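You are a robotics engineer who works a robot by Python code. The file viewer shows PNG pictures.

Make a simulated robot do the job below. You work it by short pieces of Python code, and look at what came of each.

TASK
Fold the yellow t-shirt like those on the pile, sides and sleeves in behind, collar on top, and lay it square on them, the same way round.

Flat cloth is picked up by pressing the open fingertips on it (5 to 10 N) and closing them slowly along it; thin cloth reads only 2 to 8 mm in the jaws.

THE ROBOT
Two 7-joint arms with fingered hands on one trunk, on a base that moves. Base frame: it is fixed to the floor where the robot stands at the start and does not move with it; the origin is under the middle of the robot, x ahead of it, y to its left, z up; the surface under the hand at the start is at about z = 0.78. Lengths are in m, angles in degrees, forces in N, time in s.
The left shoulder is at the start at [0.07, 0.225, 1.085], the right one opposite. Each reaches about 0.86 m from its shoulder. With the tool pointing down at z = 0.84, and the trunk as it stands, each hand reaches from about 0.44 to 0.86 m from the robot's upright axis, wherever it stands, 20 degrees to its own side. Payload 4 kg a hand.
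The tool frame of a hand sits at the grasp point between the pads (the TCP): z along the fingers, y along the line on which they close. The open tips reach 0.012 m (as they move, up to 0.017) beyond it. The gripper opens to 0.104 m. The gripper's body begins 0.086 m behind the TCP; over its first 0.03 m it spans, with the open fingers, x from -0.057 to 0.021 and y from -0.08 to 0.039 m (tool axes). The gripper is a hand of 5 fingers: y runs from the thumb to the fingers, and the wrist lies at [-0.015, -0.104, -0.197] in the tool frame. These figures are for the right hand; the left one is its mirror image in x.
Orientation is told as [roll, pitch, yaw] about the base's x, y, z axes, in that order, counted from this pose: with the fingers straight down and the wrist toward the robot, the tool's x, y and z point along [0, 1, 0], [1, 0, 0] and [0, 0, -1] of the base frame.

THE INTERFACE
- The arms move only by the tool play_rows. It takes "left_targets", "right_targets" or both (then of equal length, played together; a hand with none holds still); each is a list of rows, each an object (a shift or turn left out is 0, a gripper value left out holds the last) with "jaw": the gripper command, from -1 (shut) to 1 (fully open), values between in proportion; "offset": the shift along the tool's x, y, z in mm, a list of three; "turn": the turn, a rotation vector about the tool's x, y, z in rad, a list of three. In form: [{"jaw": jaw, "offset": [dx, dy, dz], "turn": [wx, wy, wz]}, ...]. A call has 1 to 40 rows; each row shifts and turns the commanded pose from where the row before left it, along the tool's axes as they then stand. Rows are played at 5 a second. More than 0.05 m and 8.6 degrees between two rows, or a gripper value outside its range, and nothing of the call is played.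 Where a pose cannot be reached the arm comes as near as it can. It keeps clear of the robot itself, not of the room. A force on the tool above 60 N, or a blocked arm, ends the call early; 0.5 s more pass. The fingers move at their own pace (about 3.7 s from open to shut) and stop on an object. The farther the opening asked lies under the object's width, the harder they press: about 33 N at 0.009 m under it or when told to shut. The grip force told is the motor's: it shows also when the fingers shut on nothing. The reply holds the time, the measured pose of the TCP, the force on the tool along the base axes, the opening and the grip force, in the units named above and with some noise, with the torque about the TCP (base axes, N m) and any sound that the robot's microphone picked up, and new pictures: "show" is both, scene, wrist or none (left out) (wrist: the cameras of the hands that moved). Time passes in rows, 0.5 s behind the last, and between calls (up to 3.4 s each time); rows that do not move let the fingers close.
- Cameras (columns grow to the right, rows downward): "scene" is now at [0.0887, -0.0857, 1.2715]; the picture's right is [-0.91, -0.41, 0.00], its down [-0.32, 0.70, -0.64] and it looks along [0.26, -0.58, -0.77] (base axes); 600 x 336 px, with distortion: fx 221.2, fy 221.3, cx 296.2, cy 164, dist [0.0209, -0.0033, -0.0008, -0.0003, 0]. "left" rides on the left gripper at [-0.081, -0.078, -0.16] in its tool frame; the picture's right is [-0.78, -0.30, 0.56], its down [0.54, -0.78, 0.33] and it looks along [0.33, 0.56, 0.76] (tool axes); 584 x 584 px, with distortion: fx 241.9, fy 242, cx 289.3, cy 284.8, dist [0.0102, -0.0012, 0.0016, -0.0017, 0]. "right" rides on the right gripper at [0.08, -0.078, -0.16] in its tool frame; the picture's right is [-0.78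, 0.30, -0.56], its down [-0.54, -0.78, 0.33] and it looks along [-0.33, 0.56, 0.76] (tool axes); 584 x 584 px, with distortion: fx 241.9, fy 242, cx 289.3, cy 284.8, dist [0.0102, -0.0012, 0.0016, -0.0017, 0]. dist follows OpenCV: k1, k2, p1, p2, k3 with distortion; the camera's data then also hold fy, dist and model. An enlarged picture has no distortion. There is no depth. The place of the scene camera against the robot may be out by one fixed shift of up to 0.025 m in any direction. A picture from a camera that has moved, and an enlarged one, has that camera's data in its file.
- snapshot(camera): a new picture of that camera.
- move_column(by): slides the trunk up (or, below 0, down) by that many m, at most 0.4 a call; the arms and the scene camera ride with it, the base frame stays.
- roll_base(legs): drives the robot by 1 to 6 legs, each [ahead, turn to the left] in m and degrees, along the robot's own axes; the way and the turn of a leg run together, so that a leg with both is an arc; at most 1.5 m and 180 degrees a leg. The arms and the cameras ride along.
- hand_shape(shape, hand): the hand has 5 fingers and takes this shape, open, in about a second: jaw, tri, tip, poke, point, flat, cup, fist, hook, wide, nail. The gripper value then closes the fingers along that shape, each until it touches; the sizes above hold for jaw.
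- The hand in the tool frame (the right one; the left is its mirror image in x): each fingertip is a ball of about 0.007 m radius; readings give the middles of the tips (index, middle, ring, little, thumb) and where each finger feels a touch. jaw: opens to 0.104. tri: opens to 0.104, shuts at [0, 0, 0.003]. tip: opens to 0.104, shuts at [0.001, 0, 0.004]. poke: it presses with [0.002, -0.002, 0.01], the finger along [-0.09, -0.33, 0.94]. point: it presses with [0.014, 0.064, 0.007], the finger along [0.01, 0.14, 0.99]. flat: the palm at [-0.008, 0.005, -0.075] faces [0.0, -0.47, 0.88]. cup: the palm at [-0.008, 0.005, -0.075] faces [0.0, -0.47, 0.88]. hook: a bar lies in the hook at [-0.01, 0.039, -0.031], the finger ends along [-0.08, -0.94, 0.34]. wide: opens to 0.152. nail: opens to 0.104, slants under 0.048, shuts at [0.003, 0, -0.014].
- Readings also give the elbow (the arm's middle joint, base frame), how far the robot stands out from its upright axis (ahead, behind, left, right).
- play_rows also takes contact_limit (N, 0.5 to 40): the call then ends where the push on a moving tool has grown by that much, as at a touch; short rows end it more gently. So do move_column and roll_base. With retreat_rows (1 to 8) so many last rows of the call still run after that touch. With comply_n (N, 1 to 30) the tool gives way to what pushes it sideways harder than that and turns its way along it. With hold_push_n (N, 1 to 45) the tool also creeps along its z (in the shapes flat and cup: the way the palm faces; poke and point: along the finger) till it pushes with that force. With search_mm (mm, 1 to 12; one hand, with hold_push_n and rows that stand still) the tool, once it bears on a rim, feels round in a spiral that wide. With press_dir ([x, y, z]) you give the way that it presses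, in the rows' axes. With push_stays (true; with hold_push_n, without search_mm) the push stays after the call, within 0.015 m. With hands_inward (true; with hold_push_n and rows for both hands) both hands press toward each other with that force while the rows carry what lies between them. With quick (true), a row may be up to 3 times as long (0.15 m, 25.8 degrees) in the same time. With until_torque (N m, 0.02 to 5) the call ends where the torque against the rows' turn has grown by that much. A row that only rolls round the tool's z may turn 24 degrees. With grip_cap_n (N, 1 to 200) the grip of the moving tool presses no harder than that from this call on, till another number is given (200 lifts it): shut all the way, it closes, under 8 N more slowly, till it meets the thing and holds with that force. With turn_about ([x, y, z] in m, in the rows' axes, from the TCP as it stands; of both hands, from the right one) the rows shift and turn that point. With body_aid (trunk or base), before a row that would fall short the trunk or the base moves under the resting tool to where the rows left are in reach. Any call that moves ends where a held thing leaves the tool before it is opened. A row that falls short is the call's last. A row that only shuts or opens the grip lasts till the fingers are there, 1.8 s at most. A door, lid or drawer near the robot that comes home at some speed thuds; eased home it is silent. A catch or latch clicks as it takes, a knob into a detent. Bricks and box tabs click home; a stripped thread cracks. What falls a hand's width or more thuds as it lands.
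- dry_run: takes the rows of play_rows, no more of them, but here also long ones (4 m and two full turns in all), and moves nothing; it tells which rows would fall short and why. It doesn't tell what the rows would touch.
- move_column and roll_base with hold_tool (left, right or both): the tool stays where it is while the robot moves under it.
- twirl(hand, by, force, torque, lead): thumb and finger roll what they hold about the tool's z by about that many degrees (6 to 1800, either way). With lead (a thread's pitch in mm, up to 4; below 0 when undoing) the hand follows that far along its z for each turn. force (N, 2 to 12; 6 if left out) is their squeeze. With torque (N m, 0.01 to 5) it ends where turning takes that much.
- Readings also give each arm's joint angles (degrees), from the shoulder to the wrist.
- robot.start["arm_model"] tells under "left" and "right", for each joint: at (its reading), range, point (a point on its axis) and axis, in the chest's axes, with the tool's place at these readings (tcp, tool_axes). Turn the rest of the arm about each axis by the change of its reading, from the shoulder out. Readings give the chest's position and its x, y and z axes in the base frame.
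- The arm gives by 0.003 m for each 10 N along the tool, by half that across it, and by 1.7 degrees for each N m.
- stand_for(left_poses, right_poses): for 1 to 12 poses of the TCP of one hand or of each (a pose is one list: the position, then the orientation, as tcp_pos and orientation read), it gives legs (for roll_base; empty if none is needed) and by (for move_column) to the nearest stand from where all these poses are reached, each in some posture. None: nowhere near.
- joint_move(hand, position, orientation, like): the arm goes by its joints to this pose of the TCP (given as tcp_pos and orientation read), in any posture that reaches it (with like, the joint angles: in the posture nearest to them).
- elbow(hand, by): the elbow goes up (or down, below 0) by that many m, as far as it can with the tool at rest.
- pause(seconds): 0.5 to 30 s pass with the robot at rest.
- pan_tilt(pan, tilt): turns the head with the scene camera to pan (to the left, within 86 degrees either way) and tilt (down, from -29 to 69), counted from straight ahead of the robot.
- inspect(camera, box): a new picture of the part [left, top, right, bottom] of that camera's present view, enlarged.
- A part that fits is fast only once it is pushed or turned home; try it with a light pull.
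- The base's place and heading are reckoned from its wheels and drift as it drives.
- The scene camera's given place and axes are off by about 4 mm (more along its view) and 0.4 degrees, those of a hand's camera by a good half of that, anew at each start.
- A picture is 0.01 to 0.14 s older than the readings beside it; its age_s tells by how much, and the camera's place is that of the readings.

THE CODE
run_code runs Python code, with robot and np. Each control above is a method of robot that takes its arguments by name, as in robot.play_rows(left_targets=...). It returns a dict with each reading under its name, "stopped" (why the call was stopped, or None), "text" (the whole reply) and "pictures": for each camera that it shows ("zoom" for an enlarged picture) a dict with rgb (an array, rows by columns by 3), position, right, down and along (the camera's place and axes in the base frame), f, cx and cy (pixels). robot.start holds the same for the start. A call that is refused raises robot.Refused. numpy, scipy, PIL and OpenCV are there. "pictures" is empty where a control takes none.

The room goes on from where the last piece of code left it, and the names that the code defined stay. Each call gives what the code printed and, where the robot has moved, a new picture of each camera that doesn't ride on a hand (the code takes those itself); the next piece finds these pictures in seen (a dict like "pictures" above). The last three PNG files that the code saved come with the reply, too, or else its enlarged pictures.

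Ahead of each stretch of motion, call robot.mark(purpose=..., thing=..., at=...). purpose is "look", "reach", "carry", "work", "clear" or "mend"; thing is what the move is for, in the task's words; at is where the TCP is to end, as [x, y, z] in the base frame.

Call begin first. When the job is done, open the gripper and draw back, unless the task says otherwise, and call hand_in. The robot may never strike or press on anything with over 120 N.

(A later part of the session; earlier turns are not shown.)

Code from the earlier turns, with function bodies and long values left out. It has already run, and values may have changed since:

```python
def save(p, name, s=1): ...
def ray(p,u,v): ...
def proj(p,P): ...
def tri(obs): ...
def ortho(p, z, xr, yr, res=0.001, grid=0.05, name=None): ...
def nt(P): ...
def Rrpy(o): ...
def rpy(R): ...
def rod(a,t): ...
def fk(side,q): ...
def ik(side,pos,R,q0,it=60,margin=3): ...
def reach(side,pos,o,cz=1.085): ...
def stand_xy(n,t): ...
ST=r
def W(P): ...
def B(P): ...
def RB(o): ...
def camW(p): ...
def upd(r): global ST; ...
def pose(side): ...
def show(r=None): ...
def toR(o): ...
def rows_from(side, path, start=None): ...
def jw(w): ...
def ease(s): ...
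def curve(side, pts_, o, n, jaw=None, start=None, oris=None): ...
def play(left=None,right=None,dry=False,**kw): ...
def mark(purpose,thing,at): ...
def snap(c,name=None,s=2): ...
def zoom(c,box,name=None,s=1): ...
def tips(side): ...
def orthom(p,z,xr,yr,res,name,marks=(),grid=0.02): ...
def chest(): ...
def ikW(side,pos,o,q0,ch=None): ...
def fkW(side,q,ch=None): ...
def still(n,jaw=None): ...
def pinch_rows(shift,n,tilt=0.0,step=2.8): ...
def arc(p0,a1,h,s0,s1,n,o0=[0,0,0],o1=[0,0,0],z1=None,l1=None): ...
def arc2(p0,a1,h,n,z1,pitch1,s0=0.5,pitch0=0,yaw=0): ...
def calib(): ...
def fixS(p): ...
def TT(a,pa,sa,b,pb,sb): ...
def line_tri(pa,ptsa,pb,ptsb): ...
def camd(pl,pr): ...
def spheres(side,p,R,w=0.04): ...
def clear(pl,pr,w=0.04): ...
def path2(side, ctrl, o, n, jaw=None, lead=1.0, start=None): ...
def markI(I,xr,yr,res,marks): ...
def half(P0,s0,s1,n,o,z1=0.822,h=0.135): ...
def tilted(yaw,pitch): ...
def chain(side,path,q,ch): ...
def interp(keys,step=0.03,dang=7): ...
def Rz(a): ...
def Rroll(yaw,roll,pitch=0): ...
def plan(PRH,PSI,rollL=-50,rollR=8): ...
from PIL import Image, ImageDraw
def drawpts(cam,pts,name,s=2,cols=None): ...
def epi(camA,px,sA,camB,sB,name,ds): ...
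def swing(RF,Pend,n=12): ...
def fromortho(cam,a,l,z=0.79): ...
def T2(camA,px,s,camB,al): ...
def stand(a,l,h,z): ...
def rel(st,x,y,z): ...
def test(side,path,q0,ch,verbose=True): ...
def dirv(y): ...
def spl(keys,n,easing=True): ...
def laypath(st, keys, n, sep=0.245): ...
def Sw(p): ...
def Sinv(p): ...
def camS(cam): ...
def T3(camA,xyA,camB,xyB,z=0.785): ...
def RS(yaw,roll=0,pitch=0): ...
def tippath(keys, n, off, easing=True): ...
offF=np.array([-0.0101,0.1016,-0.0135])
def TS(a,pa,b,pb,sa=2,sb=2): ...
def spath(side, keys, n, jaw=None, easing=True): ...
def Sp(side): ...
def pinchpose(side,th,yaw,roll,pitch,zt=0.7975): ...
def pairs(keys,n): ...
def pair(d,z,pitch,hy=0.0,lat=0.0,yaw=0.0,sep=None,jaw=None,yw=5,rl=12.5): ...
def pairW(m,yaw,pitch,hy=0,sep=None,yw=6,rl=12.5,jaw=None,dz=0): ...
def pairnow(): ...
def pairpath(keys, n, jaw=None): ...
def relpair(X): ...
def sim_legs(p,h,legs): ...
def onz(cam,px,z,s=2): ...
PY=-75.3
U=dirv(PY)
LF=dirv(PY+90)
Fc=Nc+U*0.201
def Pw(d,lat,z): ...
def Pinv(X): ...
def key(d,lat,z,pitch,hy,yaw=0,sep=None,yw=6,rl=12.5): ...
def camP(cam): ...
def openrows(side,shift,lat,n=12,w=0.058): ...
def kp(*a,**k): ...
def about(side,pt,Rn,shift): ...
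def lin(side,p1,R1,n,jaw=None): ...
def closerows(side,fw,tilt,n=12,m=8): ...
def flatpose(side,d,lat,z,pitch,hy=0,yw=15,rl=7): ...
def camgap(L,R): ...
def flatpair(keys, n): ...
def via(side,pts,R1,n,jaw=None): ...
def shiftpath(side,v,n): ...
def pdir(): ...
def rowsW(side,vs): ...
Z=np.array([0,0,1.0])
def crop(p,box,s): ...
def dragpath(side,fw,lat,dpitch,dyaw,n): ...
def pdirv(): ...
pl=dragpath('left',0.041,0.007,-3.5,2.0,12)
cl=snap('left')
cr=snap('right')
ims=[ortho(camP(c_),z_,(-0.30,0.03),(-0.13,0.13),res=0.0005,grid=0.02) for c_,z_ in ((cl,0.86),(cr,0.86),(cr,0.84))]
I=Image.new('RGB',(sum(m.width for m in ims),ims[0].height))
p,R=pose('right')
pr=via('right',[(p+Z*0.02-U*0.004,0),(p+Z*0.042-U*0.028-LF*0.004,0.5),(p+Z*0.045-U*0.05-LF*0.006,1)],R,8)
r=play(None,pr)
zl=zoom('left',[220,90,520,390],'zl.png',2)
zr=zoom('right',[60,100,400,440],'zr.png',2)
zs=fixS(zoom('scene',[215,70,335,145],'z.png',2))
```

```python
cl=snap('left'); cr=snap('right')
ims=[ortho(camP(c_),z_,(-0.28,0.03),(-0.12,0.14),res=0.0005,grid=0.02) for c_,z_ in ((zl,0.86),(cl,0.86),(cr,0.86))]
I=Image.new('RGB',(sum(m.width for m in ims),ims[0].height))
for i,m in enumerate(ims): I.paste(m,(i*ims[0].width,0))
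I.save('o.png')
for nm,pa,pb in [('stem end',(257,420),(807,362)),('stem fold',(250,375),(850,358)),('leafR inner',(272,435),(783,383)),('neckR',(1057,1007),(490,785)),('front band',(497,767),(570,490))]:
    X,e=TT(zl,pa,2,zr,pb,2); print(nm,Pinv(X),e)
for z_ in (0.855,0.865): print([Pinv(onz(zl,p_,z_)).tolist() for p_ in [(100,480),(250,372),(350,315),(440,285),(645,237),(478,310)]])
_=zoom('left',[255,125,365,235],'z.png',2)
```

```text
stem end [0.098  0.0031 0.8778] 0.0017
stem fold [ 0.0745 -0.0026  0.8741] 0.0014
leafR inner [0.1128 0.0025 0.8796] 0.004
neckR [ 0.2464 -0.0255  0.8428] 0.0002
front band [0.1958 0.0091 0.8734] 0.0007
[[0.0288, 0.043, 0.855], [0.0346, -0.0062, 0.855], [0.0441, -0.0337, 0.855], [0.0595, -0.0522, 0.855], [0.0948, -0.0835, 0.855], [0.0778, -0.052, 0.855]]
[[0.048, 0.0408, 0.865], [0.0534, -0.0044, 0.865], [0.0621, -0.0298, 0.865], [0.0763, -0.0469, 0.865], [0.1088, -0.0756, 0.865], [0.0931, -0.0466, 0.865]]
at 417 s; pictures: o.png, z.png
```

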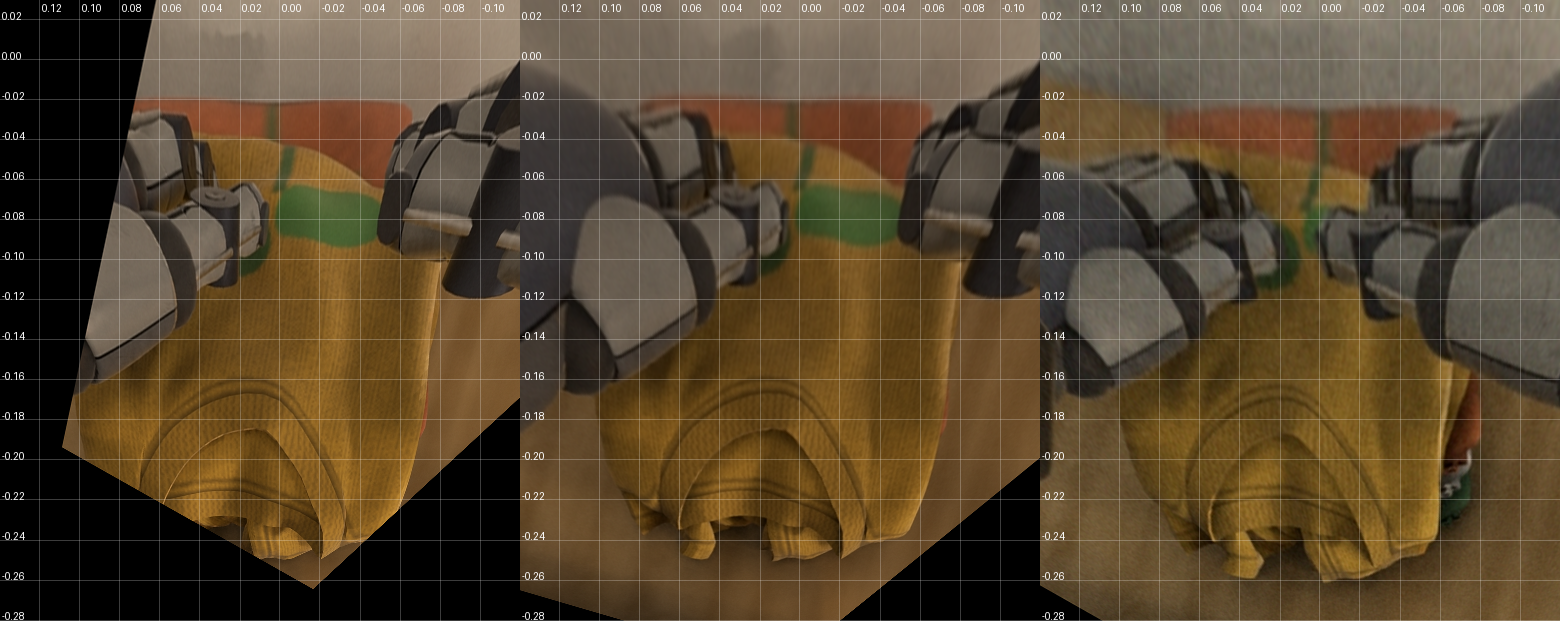

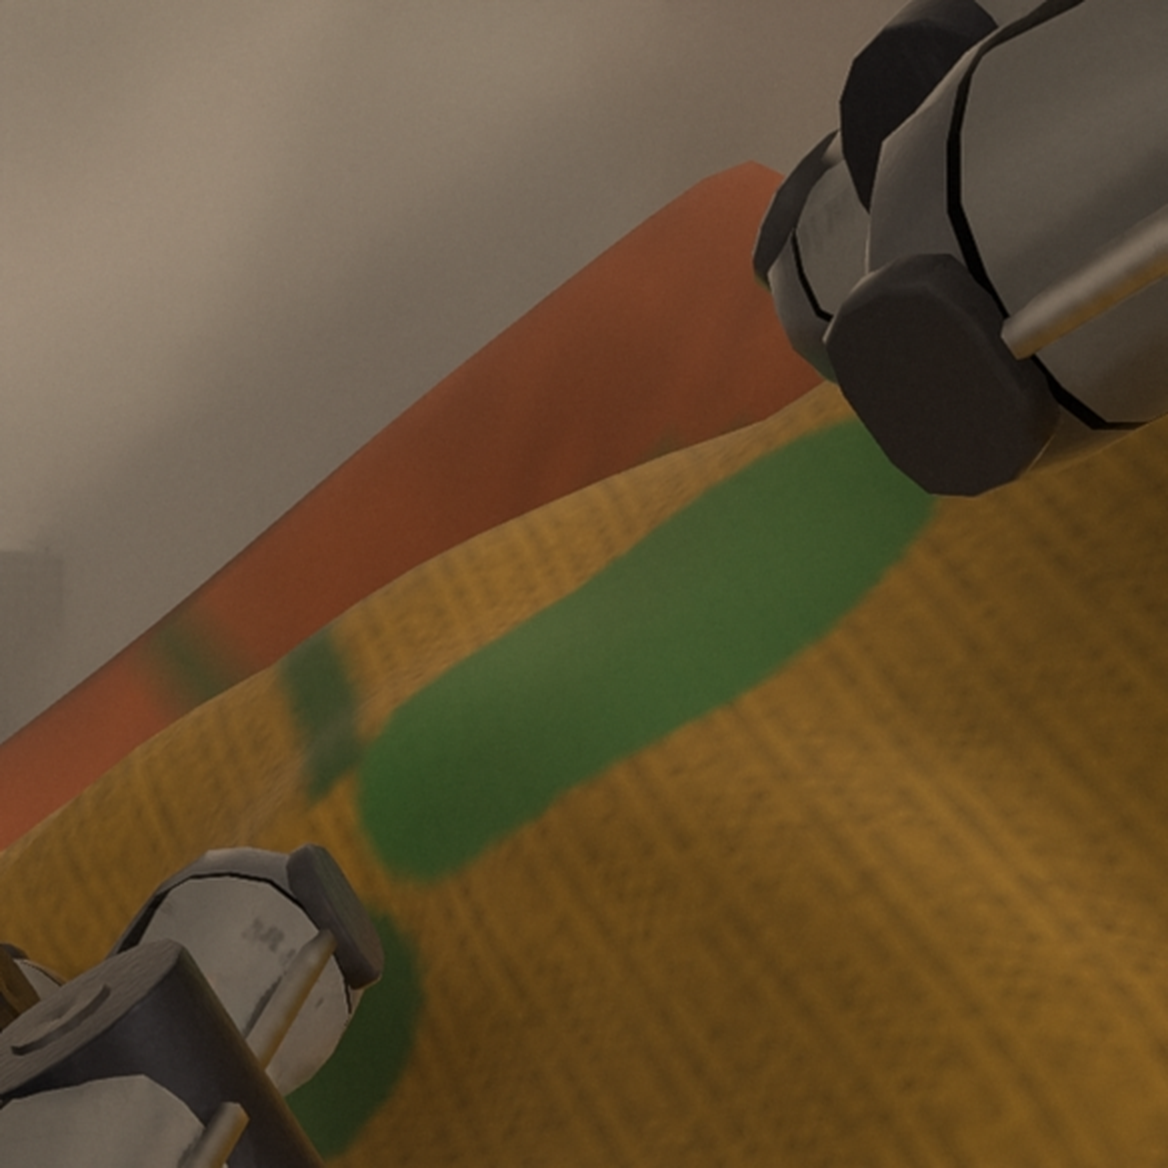

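```python
pr=shiftpath('right',-U*0.006+LF*0.003-Z*0.033,6)
print(camgap([pose('left')]*6,pr))
mark('mend','yellow t-shirt',pr[-1][0]+U*0.024)
r=play(None,pr); assert r['stopped'] is None
def pdir1(side): return [float(x) for x in pose(side)[1].T@np.array([0,0,-1.0])]
vs=[Z*-0.002]*3+[Z*0]*5+[U*x-LF*x*0.08 for x in (0.002,0.003,0.004,0.004,0.004,0.004,0.003,0.001)]
r=upd(robot.play_rows(right_targets=rowsW('right',vs),hold_push_n=10,press_dir=pdir1('right'))); show(r); print(camgap([pose('left')],[pose('right')]))
for s in ('left','right'): print(np.array([Pinv(t) for t in tips(s)]).tolist())
zl=zoom('left',[190,90,584,484],'zl.png',2); zr=zoom('right',[0,90,394,484],'zr.png',2)
zs=fixS(zoom('scene',[215,70,335,145],'z.png',2))
```

```text
[0.089 0.087 0.084 0.083 0.082 0.082]
t 419.1 stopped None
left pos [ 0.6945 -0.7086  0.8234] rpy [ -7.3  -7.4 -83.6] F [-3.3  3.6  9.5] w 0.0959 gf 0.1 q [93.3, 21.6, -134.5, 45.1, -21.2, 23.5, 146.6] elb [ 0.628 -0.311  1.129]
right pos [ 0.5572 -0.6903  0.8292] rpy [  8.4  -5.9 -56.8] F [-0.5  0.1  1.9] w 0.0 gf 0.0 q [74.4, 3.3, -86.0, 63.4, 38.7, -58.4, 70.6] elb [ 0.146 -0.591  1.037]
stops so far: 1
t 423.1 stopped None
left pos [ 0.6942 -0.7084  0.8238] rpy [ -7.4  -7.2 -83.6] F [-2.4 -1.   7.6] w 0.0 gf 0.0 q [93.0, 21.3, -134.5, 44.1, -21.1, 24.2, 146.6] elb [ 0.626 -0.312  1.127]
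right pos [ 0.5644 -0.7121  0.8244] rpy [  8.3  -7.9 -56.1] F [-1.1  5.6  9. ] w 0.0 gf 0.0 q [73.8, 1.9, -85.5, 57.4, 38.0, -53.6, 67.3] elb [ 0.152 -0.586  1.034]
stops so far: 1
[0.073]
[[0.0738, 0.0368, 0.8609], [0.0604, 0.0585, 0.8551], [0.0648, 0.0817, 0.8548], [0.084, 0.1085, 0.8618], [0.1189, 0.0181, 0.8822]]
[[0.1087, -0.0288, 0.8641], [0.0924, -0.0444, 0.8557], [0.0928, -0.07, 0.8553], [0.1067, -0.0992, 0.8616], [0.1595, -0.0189, 0.8839]]
at 425 s; pictures: scene, zl.png, zr.png, z.png
```

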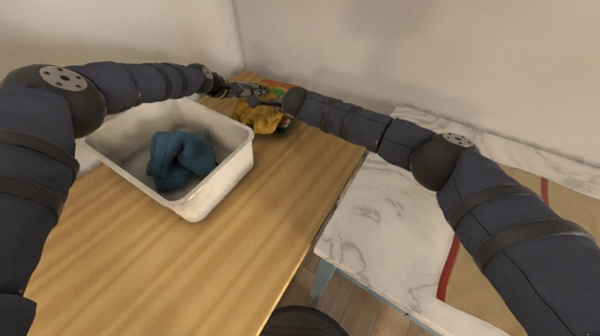

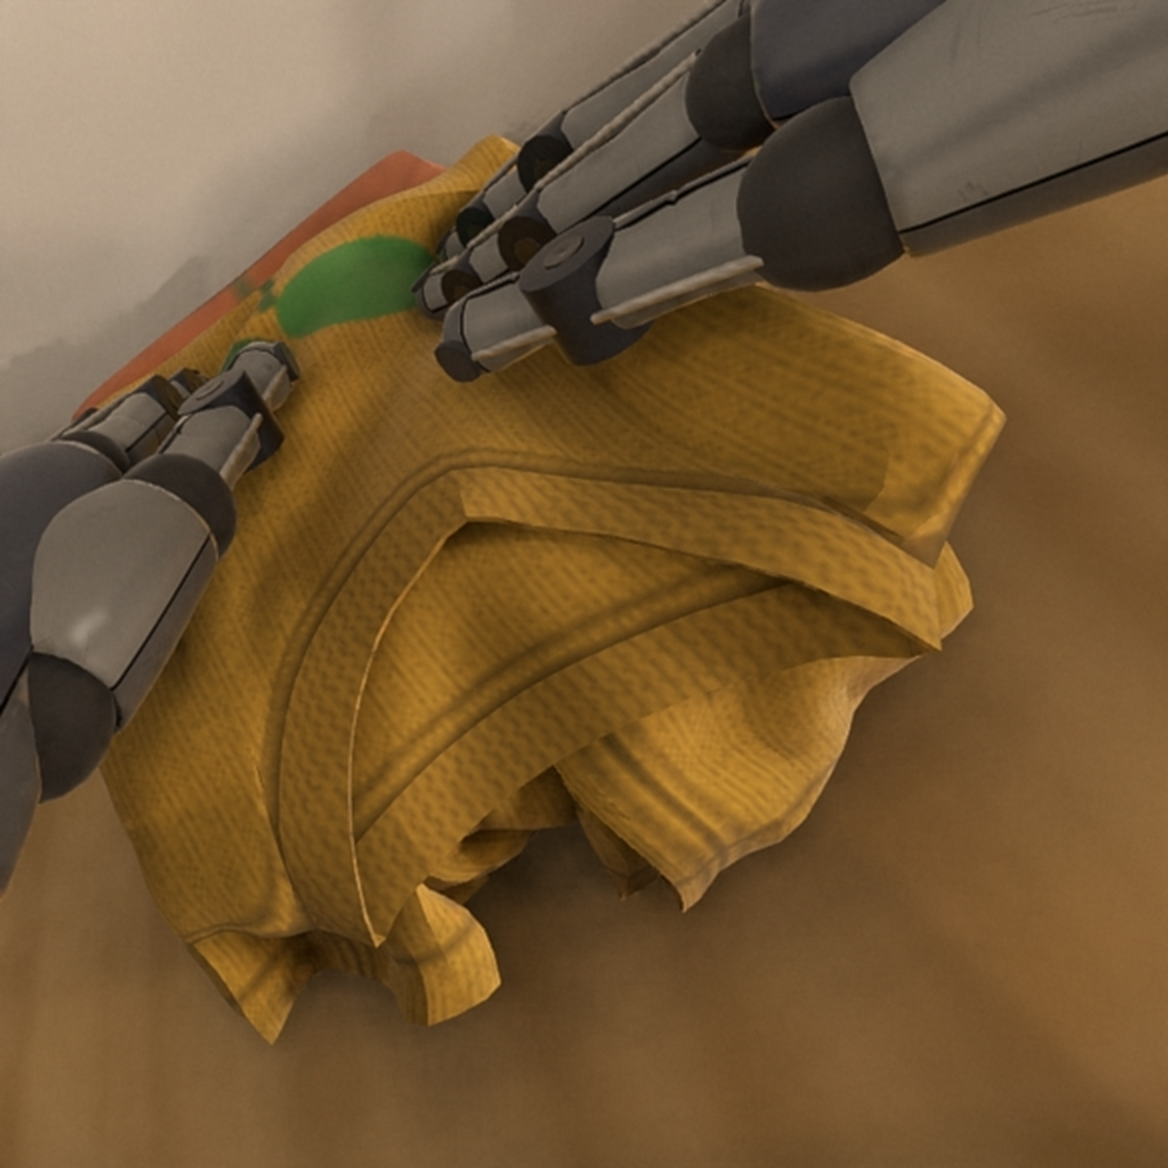

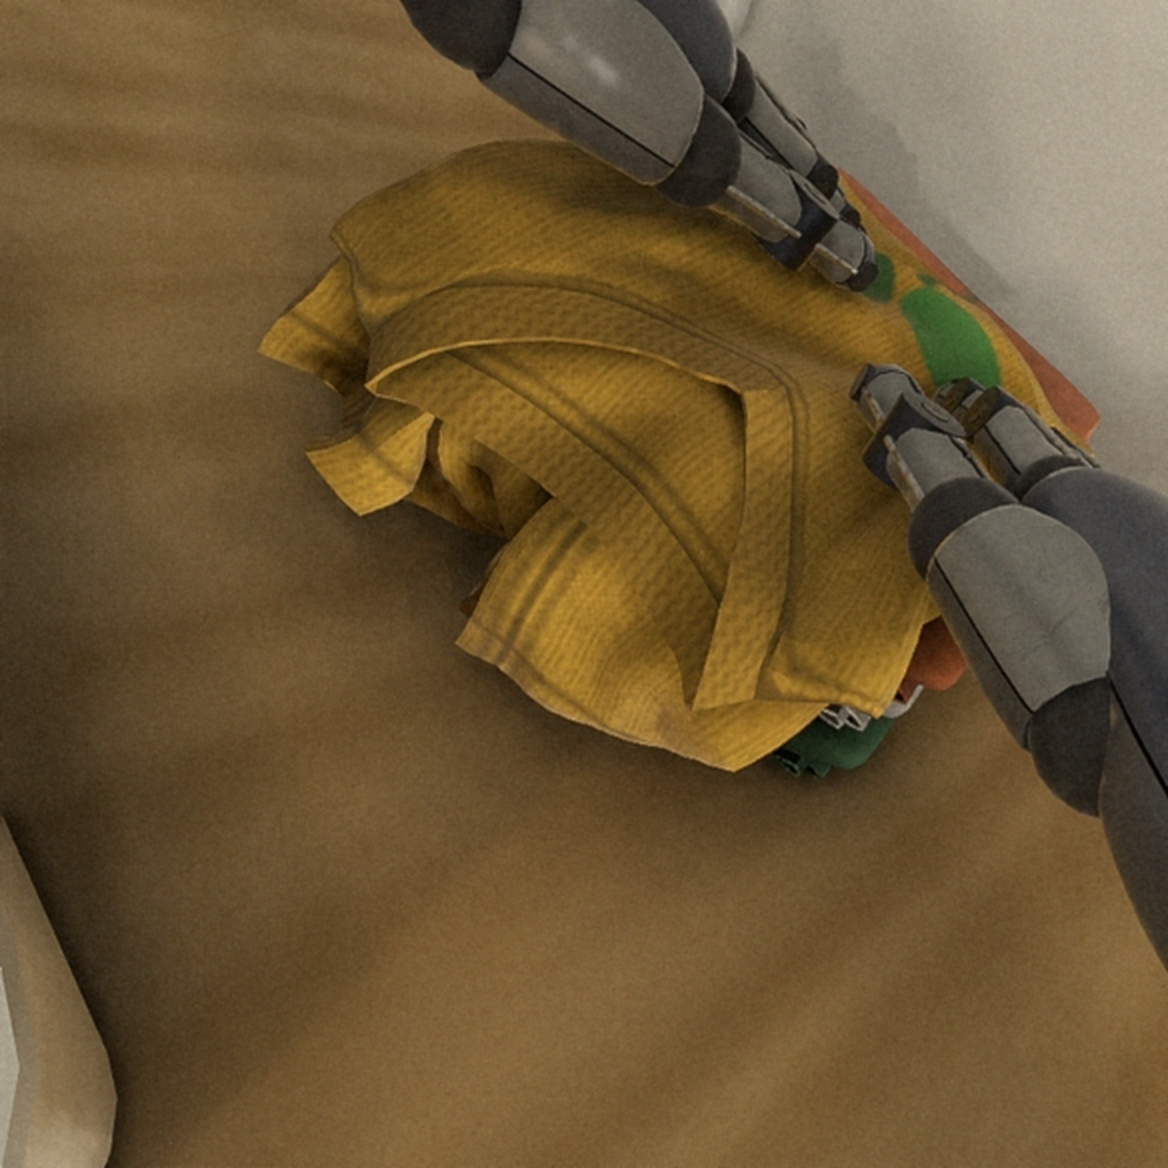

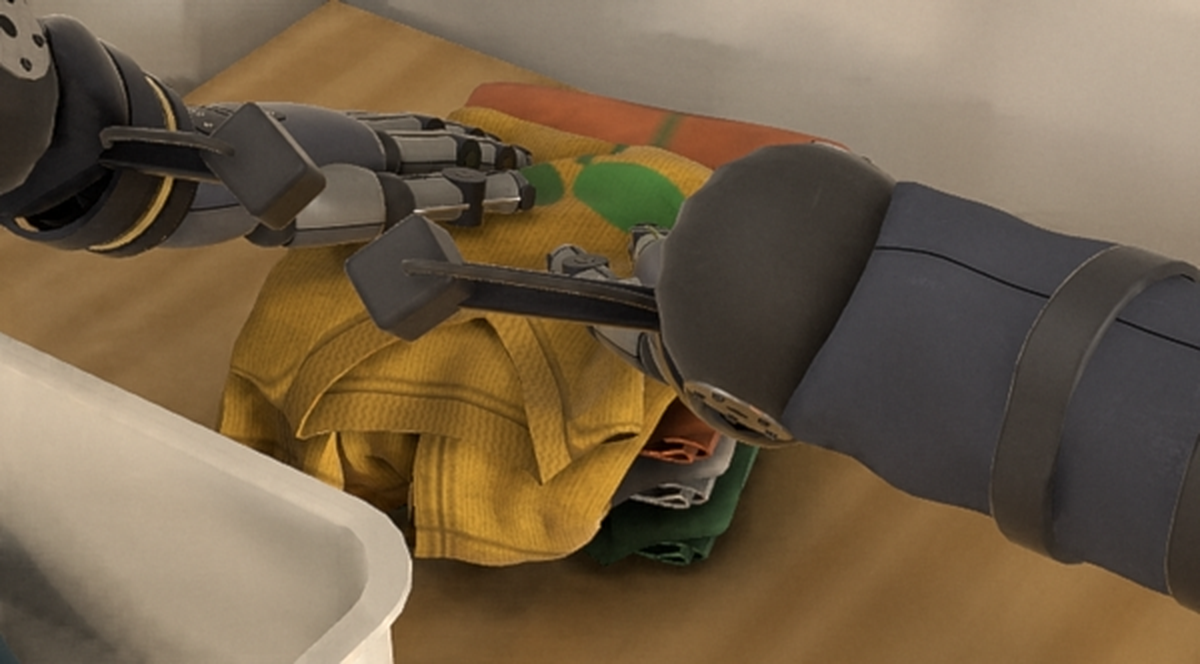

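```python
for nm,pa,pb in [('hem corner L',(272,1043),(259,350)),('hem tab L',(425,1025),(306,454)),('hem tab R',(685,911),(456,642)),('hem corner R',(972,605),(735,770)),('neckR',(941,650),(693,709)),('neckL',(378,947),(366,388)),('shR',(1005,420),(880,717)),('shL',(190,943),(332,234)),('front band',(466,519),(745,392)),('leafR',(350,283),(952,337))]:
    X,e=TT(zl,pa,2,zr,pb,2); print(nm,Pinv(X),e)
c0,Rc0=chest()
for h in (-45,-35,-25,-15,-5):
  for pit,yw in ((-10,0),(-15,8),(-22,8)):
    ks=[(0.15,-0.05,0.92,pit),(0.06,-0.02,0.90,pit),(0.06,-0.02,0.865,pit),(0.0,-0.02,0.875,pit),(0.0,0.045,0.875,pit)]
    path=[(Pw(*v[:3]),Rroll(PY+yw,0,v[3]),None) for v in spl(ks,24)]
    st=stand(c0[0],c0[1],h,c0[2]); Q,E=test('right',path,ST['right_joint angles'],st,False)
    print(h,pit,yw,'err',E[:19].max().round(3),E.max().round(3),'q4',Q[17,3].round(),Q[-1,3].round(),Q[17].round())
```

```text
hem corner L [0.2209 0.1105 0.7999] 0.0001
hem tab L [0.2369 0.069  0.8117] 0.0001
hem tab R [0.2431 0.0114 0.8094] 0.0
hem corner R [ 0.2323 -0.0554  0.8386] 0.0005
neckR [ 0.2385 -0.0402  0.8545] 0.0006
neckL [0.2254 0.0644 0.8331] 0.0001
shR [ 0.2201 -0.0671  0.8679] 0.0014
shL [0.2066 0.1007 0.8407] 0.0001
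front band [0.1833 0.0014 0.8742] 0.0003
leafR [ 0.0993 -0.0158  0.8759] 0.0015
-45 -10 0 err 0.077 0.111 q4 5.0 5.0 [  83.   -6. -140.    5.  101.  -44.   59.]
-45 -15 8 err 0.061 0.097 q4 5.0 5.0 [  82.   -5. -139.    5.   98.  -37.   55.]
-45 -22 8 err 0.048 0.084 q4 5.0 5.0 [  81.   -6. -139.    5.   86.  -34.   66.]
-35 -10 0 err 0.035 0.068 q4 20.0 20.0 [  88.   10. -125.   20.   79.  -48.   69.]
-35 -15 8 err 0.017 0.053 q4 5.0 5.0 [ 82.   1. -88.   5.  51. -39.  49.]
-35 -22 8 err 0.002 0.039 q4 20.0 20.0 [ 80.  11. -85.  20.  29. -45.  69.]
-25 -10 0 err 0.0 0.042 q4 25.0 20.0 [ 81.  24. -80.  25.  40. -59.  64.]
-25 -15 8 err 0.0 0.081 q4 41.0 8.0 [ 79.  33. -82.  41.  36. -55.  68.]
-25 -22 8 err 0.0 0.0 q4 48.0 18.0 [ 78.  36. -85.  48.  26. -56.  78.]
-15 -10 0 err 0.0 0.0 q4 48.0 20.0 [ 78.  48. -80.  48.  39. -65.  72.]
-15 -15 8 err 0.0 0.0 q4 57.0 39.0 [ 76.  53. -82.  57.  35. -59.  73.]
-15 -22 8 err 0.0 0.0 q4 62.0 46.0 [ 75.  55. -84.  62.  26. -59.  83.]
-5 -10 0 err 0.0 0.0 q4 60.0 44.0 [ 74.  66. -79.  60.  41. -67.  76.]
-5 -15 8 err 0.0 0.0 q4 67.0 54.0 [ 73.  71. -82.  67.  37. -59.  77.]
-5 -22 8 err 0.0 0.0 q4 72.0 60.0 [ 72.  72. -84.  72.  27. -59.  87.]
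at 425 s; pictures: none, as the robot has not moved
```

```python
pL,RL0=pose('left'); pR,RR0=pose('right')
st=chest(); restL=rel(st,0.52,0.24,1.05); restL[2]=1.05; print(restL)
RLr=Rroll(-61-15,-10,-25)
pl=via('left',[(pL+Z*0.035,0.0),(pL+Z*0.11-U*0.03+LF*0.015,0.3),(pL*0.45+restL*0.55+Z*0.06,0.7),(restL,1)],RLr,16)
hov=Pw(0.115,-0.025,0.945); RRh=Rroll(PY+6,2,-14)
pr=via('right',[(pR+Z*0.03,0.0),(pR+Z*0.075-LF*0.004,0.05),(pR*0.6+hov*0.4+Z*0.06,0.45),(hov,1)],RRh,16)
print(camgap(pl,pr)); print(clear(pl,pr,0.1))
Q,E=test('left',pl,ST['left_joint angles'],st); Q,E=test('right',pr,ST['right_joint angles'],st)
# flat finger tips along the way, against the wall (d=-0.07) and each other
print('tip d', min(Pinv(p+R@offF)[0] for p,R,_ in pr))
r=play(pl,pr,dry=True)
```

```text
[ 0.6123 -0.4735  1.05  ]
[0.073 0.074 0.076 0.079 0.085 0.091 0.096 0.104 0.124 0.156 0.191 0.226
 0.259 0.29  0.315 0.334]
[0.025 0.026 0.028 0.031 0.037 0.043 0.048 0.056 0.055 0.035 0.016 0.01
 0.029 0.053 0.074 0.084]
left err [0.058] margin [ 26.  45.   3.  29. 107.  90.   3.] qend [ 144.   77. -144.  115.  -57.   20.  169.]
right err [0.015] margin [ 82.   3.  57.  17. 115.  52. 105.] qend [ 88. -20. -90.  19.  46. -53.  63.]
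tip d 0.019
right hand would fall short: row 14, 15, 16 (row 14: the arm is stretched; short by 0.01 m and 2.0 degrees; no clear posture reaches the last pose from here; it does with the base 0.1 m ahead and 0.0 to the left; with body_aid the robot looks for a place from which the rows are in reach)
left fingertips at the last pose, as now bent (base frame): [[0.218, -1.096, 1.111], [0.238, -1.111, 1.107], [0.261, -1.107, 1.104], [0.288, -1.089, 1.103], [0.202, -1.045, 1.121]]
right fingertips at the last pose, as now bent (base frame): [[0.131, -1.394, 0.975], [0.107, -1.403, 0.971], [0.086, -1.393, 0.973], [0.066, -1.367, 0.98], [0.162, -1.351, 0.989]]
at 425 s; pictures: scene
```

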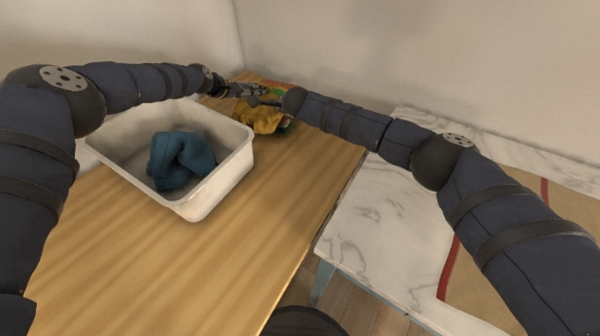

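```python
def wpath(side,keys,n,jaw=None):
    p,R=pose(side); e=rpy(R); k=[tuple(p)+(e[2],e[0],e[1])]+list(keys)
    return [(np.array(v[:3]),Rroll(v[3],v[4],v[5]),jaw) for v in spl(k,n)]
hov=Pw(0.145,-0.04,0.935)
pr=wpath('right',[tuple(pR+Z*0.035)+(-56,8,-8),tuple(pR+Z*0.08-LF*0.012)+(-57,8,-11),tuple(hov)+(PY+12,5,-14)],18)
test('right',pr,ST['right_joint angles'],st)
for pit in (-35,-45):
  for yw in (-70,-60):
    for rl in (-10,0):
        pl=wpath('left',[tuple(pL+Z*0.04)+(-83,-7,-9),tuple(pL+Z*0.12-U*0.005+LF*0.03)+((yw-83)/2,(rl-7)/2,(pit-7)/2-4),tuple(pL*0.55+restL*0.45+Z*0.09+LF*0.03)+(yw,rl,pit),tuple(restL+LF*0.03)+(yw,rl,pit)],18)
        Q,E=test('left',pl,ST['left_joint angles'],st,False)
        print(pit,yw,rl,E.max().round(3),Q[-1].round(),'max step',np.abs(np.diff(Q,axis=0)).max().round(),'clear',clear(pl,pr,0.1).min(),camgap(pl,pr).min())
```

```text
right err [0.] margin [ 86.  14.  62.  39. 123.  53. 102.] qend [ 84.  -9. -83.  41.  39. -59.  65.]
-35 -70 -10 0.0 [ 146.   84. -144.  131.   38.  -31.   70.] max step 11.0 clear 0.024 0.072
-35 -70 0 0.0 [ 146.   78. -144.  135.   28.  -43.   79.] max step 23.0 clear 0.024 0.072
-35 -60 -10 0.0 [ 145.   79. -144.  136.   26.  -45.   89.] max step 18.0 clear 0.024 0.072
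-35 -60 0 0.042 [ 144.   70. -144.  138.   24.  -57.   94.] max step 54.0 clear 0.011 0.059
-45 -70 -10 0.0 [ 140.   89. -144.  134.    8.  -27.   90.] max step 9.0 clear 0.024 0.072
-45 -70 0 0.0 [ 139.   83. -144.  138.    4.  -43.   92.] max step 11.0 clear 0.024 0.072
-45 -60 -10 0.0 [ 138.   82. -144.  139.    2.  -45.  101.] max step 11.0 clear 0.024 0.072
-45 -60 0 0.001 [ 137.   73. -144.  141.    3.  -61.  102.] max step 15.0 clear 0.007 0.055
at 425 s; pictures: none, as the robot has not moved
```

```python
restL=rel(st,0.585,0.255,1.06); restL[2]=1.06
pl=wpath('left',[tuple(pL+Z*0.04)+(-83,-7,-9),tuple(pL+Z*0.12-U*0.005+LF*0.03)+(-77,-8.5,-28),tuple(pL*0.5+restL*0.5+Z*0.07+LF*0.02)+(-72,-10,-41),tuple(restL)+(-70,-10,-42)],18)
Q,E=test('left',pl,ST['left_joint angles'],st); print(clear(pl,pr,0.1).min(),camgap(pl,pr).min(),restL)
r=play(pl,pr,dry=True); assert 'every row is in reach' in r['text'] and clear(pl,pr,0.1).min()>0.01
mark('mend','yellow t-shirt',pr[-1][0])
r=play(pl,pr); assert r['stopped'] is None
r=upd(robot.hand_shape(shape='jaw',hand='right'))
zr=zoom('right',[0,90,420,510],'zr.png',2); zs=fixS(zoom('scene',[215,70,335,145],'z.png',2))
cr=snap('right')
ims=[ortho(camP(c_),z_,(-0.28,0.03),(-0.12,0.14),res=0.0005,grid=0.02) for c_,z_ in ((cr,0.865),(cr,0.84))]
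I=Image.new('RGB',(sum(m.width for m in ims),ims[0].height))
for i,m in enumerate(ims): I.paste(m,(i*ims[0].width,0))
I.save('o.png')
```

```text
left err [0.] margin [ 32.  45.   3.  21. 139.  89.  21.] qend [ 138.   71. -144.  123.    4.  -26.  107.]
0.023 0.071 [ 0.6573 -0.5228  1.06  ]
every row is in reach
left fingertips at the last pose, as now bent (base frame): [[0.249, -1.139, 1.139], [0.27, -1.153, 1.139], [0.293, -1.148, 1.134], [0.318, -1.128, 1.126], [0.227, -1.09, 1.135]]
right fingertips at the last pose, as now bent (base frame): [[0.129, -1.361, 0.967], [0.107, -1.372, 0.962], [0.084, -1.364, 0.963], [0.061, -1.341, 0.968], [0.154, -1.315, 0.983]]
t 429.0 stopped None
left pos [ 0.6598 -0.5298  1.0577] rpy [ -9.8 -40.  -70.3] F [ 0.2 -1.4 -1.3] w 0.0 gf 0.1 q [126.2, 73.8, -128.8, 122.2, 17.6, -26.8, 91.1] elb [ 0.698 -0.02   1.179]
right pos [ 0.6027 -0.7599  0.9225] rpy [  4.6 -11.4 -63.7] F [-0.3  0.6 -1.4] w 0.0 gf 0.0 q [84.1, -11.2, -82.4, 35.1, 41.4, -57.7, 61.6] elb [ 0.217 -0.55   1.096]
stops so far: 1
at 430 s; pictures: scene, zr.png, z.png, o.png
```

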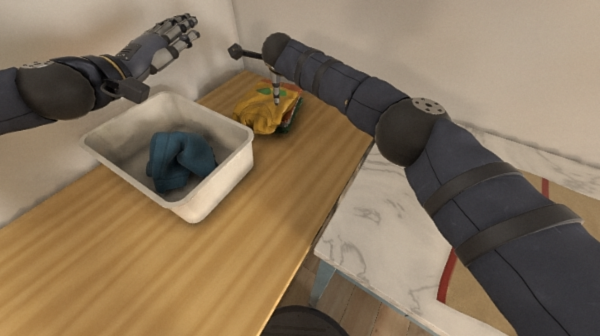

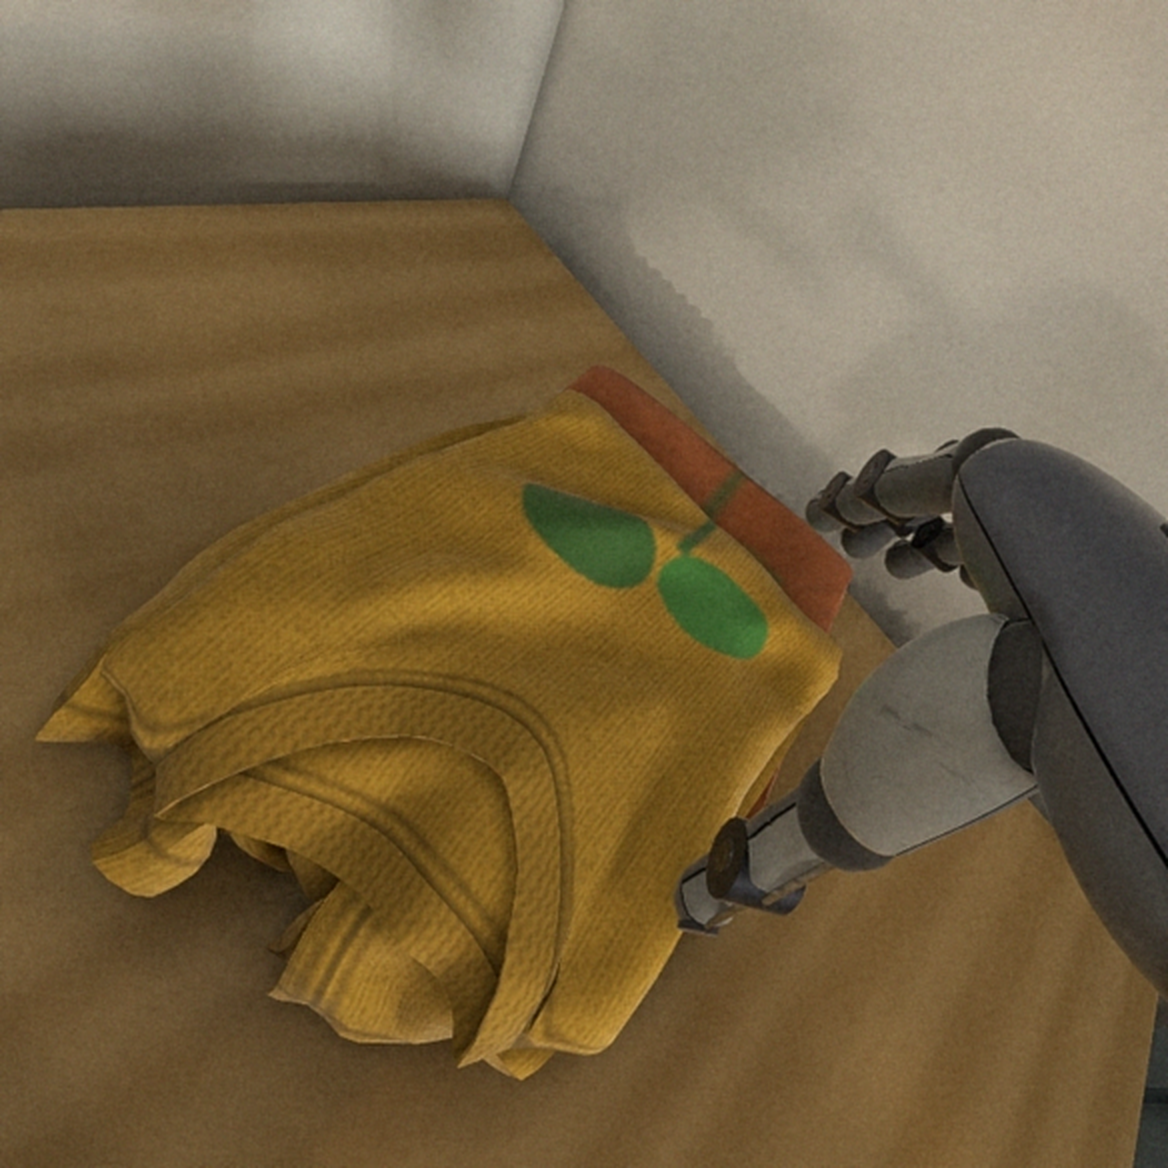

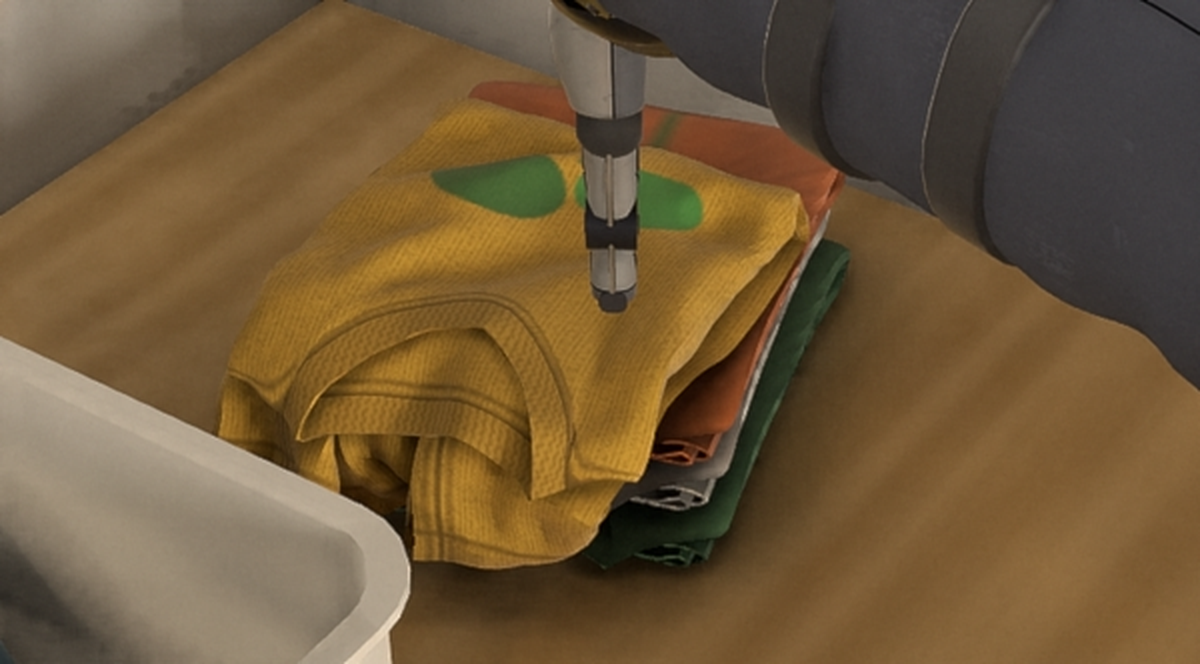

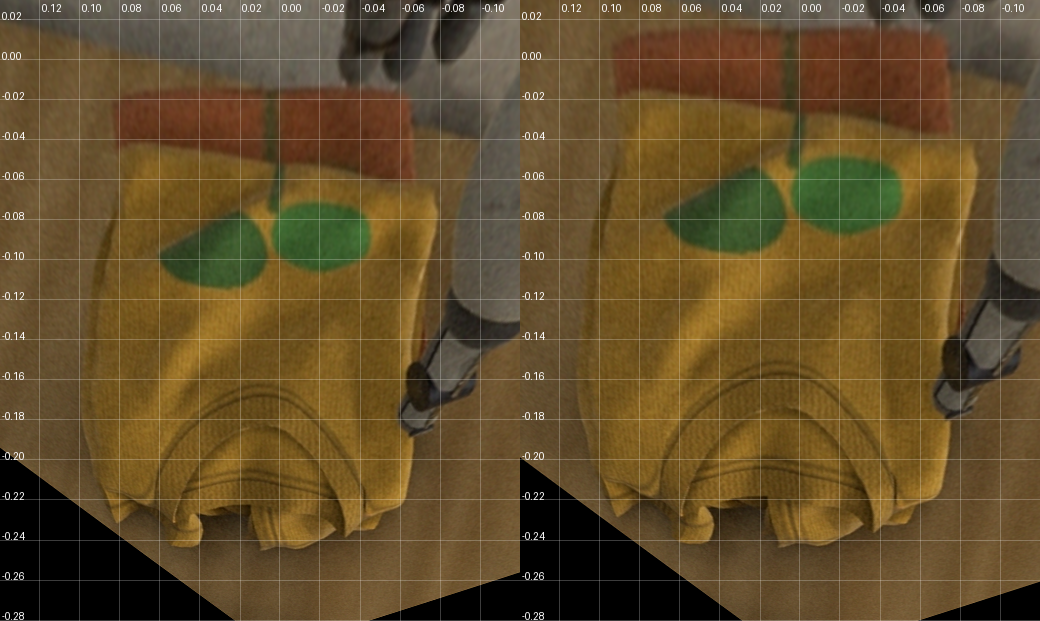

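```python
zrA=zr
mark('mend','yellow t-shirt',pose('right')[0])
r=upd(robot.roll_base(legs=[[0,45]],hold_tool='right')); show(r); print(chest())
r=upd(robot.pan_tilt(pan=-36,tilt=40))
zr=zoom('right',[0,90,420,510],'zr.png',2); cs=fixS(snap('scene'))
uv=proj(cs,Pw(0.11,0,0.85)[None])[0]; print(uv)
zs=fixS(zoom('scene',[uv[0]-62,uv[1]-36,uv[0]+62,uv[1]+34],'z.png',2))
```

```text
t 437.1 stopped None
left pos [ 0.7868 -0.0731  1.0573] rpy [-10.1 -40.  -26.3] F [ 0.1  0.4 -1.3] w 0.0 gf 0.1 q [124.9, 74.0, -127.3, 122.4, 18.1, -27.5, 90.7] elb [0.465 0.323 1.177]
right pos [ 0.5859 -0.7724  0.9227] rpy [  4.7 -11.2 -65.4] F [-0.1 -0.1 -1.8] w 0.1014 gf 0.2 q [77.6, 68.6, -79.8, 98.5, 38.1, -76.7, 85.1] elb [ 0.192 -0.705  1.1  ]
stops so far: 1
(array([ 0.1497, -0.1421,  1.1259]), array([[ 0.9555,  0.2948,  0.0001],
       [-0.2948,  0.9555, -0.0001],
       [-0.0002,  0.0001,  1.    ]]))
[297.219  153.5524]
at 439 s; pictures: scene, zr.png, z.png
```

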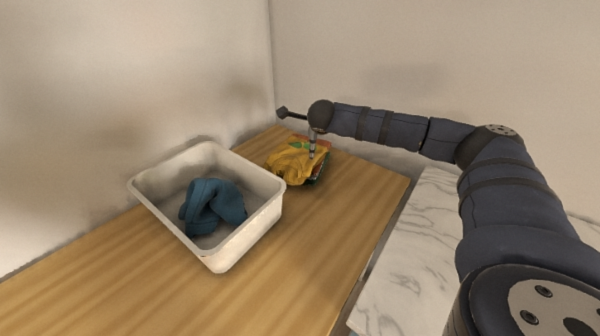

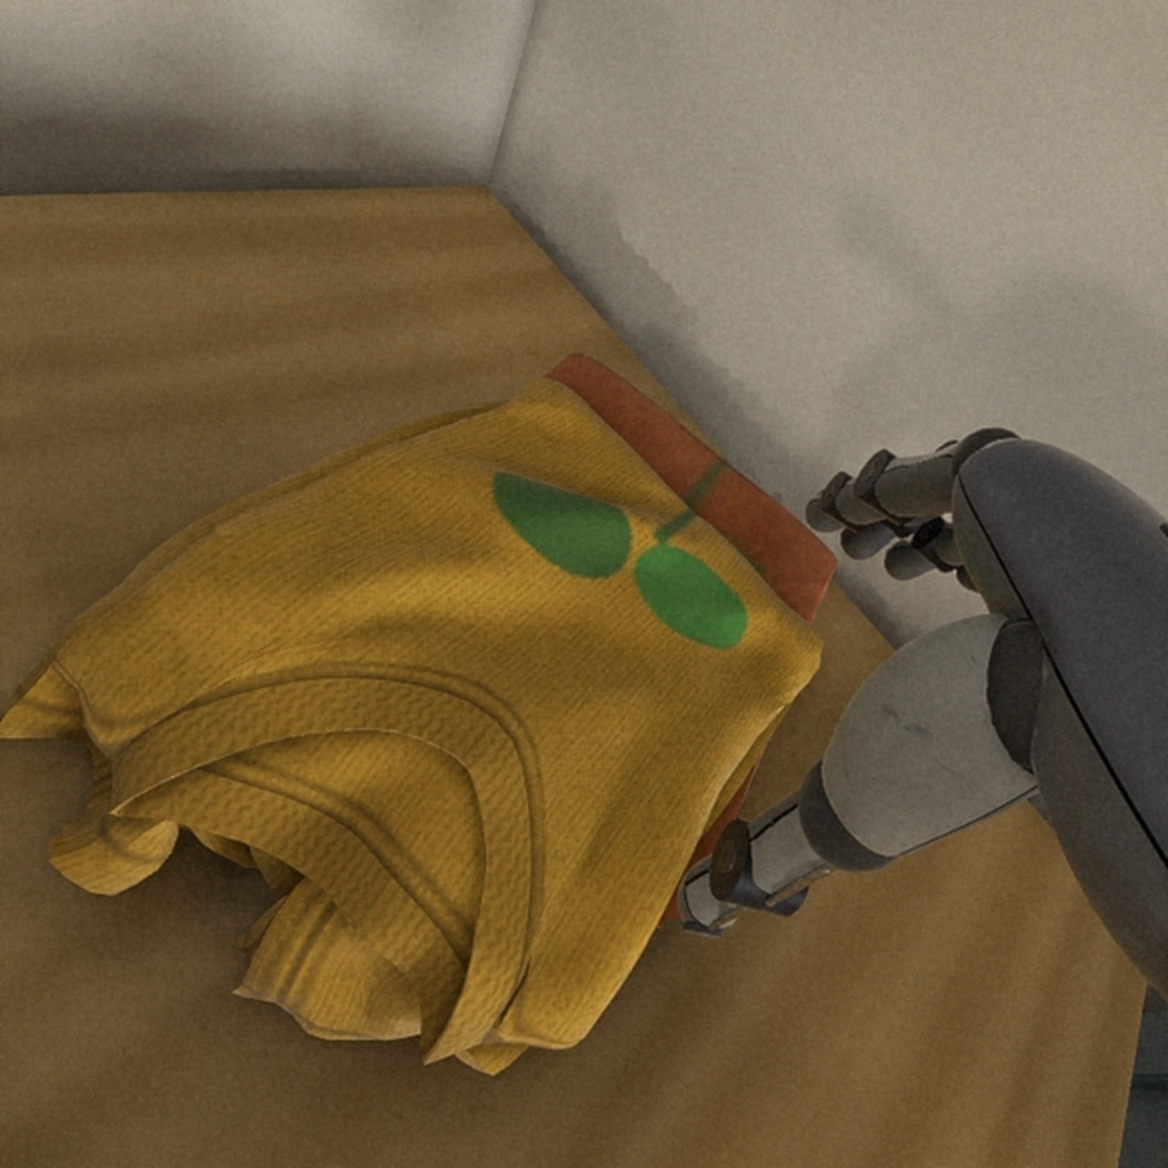

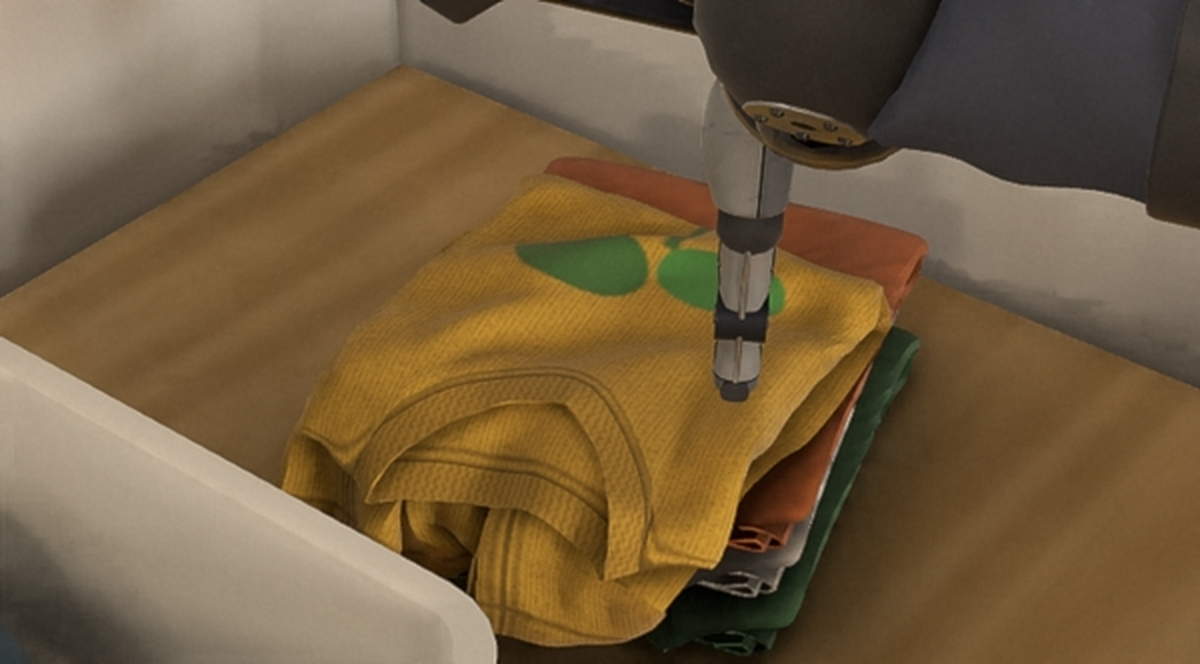

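```python
ft=[((600,367),(578,354),0.843),((852,578),(836,566),0.847),((508,203),(487,188),0.78),((461,1065),(424,1063),0.85),((269,994),(234,992),0.809),((157,817),(112,812),0.833),((683,549),(660,539),0.875)]
A_=np.array([onz(zrA,a,z_)[:2] for a,b,z_ in ft]); B_=np.array([onz(zr,b,z_)[:2] for a,b,z_ in ft]); print((B_-A_).round(4))
ca,cb=A_.mean(0),B_.mean(0); H=(A_-ca).T@(B_-cb); ang=np.arctan2(H[0,1]-H[1,0],H[0,0]+H[1,1]); R2=np.array([[np.cos(ang),-np.sin(ang)],[np.sin(ang),np.cos(ang)]])
print(np.degrees(ang),((A_-ca)@R2.T+cb-B_).round(4))
Fc=np.r_[R2@(Fc[:2]-ca)+cb,0]; PY=PY+np.degrees(ang); U=dirv(PY); LF=dirv(PY+90); print(Fc,PY,Pinv(pose('right')[0]))
for nm,pa,pb in [('o farL',(578,354),(553,159)),('o farR',(836,566),(927,245)),('neckR',(424,1063),(604,579)),('neckL',(112,812),(365,501)),('stem end',(660,539),(672,246)),('foldR',(820,645),(882,288)),('foldL',(548,378),(537,175)),('shR',(575,1047),(720,567)),('front band',(470,770),(562,401))]:
    X,e=TT(zr,pa,2,zs,pb,2); print(nm,Pinv(X),e)
cr=snap('right')
ims=[ortho(camP(c_),z_,(-0.28,0.03),(-0.12,0.14),res=0.0005,grid=0.02) for c_,z_ in ((cr,0.865),(cr,0.842),(zs,0.865))]
I=Image.new('RGB',(sum(m.width for m in ims),ims[0].height))
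for i,m in enumerate(ims): I.paste(m,(i*ims[0].width,0))
I.save('o.png')
```

```text
[[-0.0107 -0.0113]
 [-0.0116 -0.0089]
 [-0.0104 -0.0154]
 [-0.0079 -0.0069]
 [-0.0079 -0.0082]
 [-0.0073 -0.009 ]
 [-0.0108 -0.0088]]
-0.9544260507507124 [[-0.0002  0.0004]
 [ 0.0002  0.0006]
 [-0.0021  0.0014]
 [ 0.0004 -0.001 ]
 [ 0.0007 -0.0005]
 [ 0.     -0.0005]
 [ 0.001  -0.0004]]
[ 0.6668 -0.8914  0.    ] -76.25442605075071 [ 0.1346 -0.0506  0.9227]
o farL [-0.0013  0.0867  0.8471] 0.0024
o farR [-0.0206 -0.0789  0.8317] 0.0034
neckR [ 0.2363 -0.0378  0.8489] 0.0021
neckL [0.2286 0.0565 0.8461] 0.0008
stem end [ 0.0813 -0.0003  0.8756] 0.0033
foldR [ 0.0593 -0.0799  0.8619] 0.004
foldL [0.0486 0.0732 0.8716] 0.004
shR [ 0.2169 -0.0708  0.8486] 0.0039
front band [ 0.1877 -0.0016  0.8792] 0.0016
at 439 s; pictures: o.png
```

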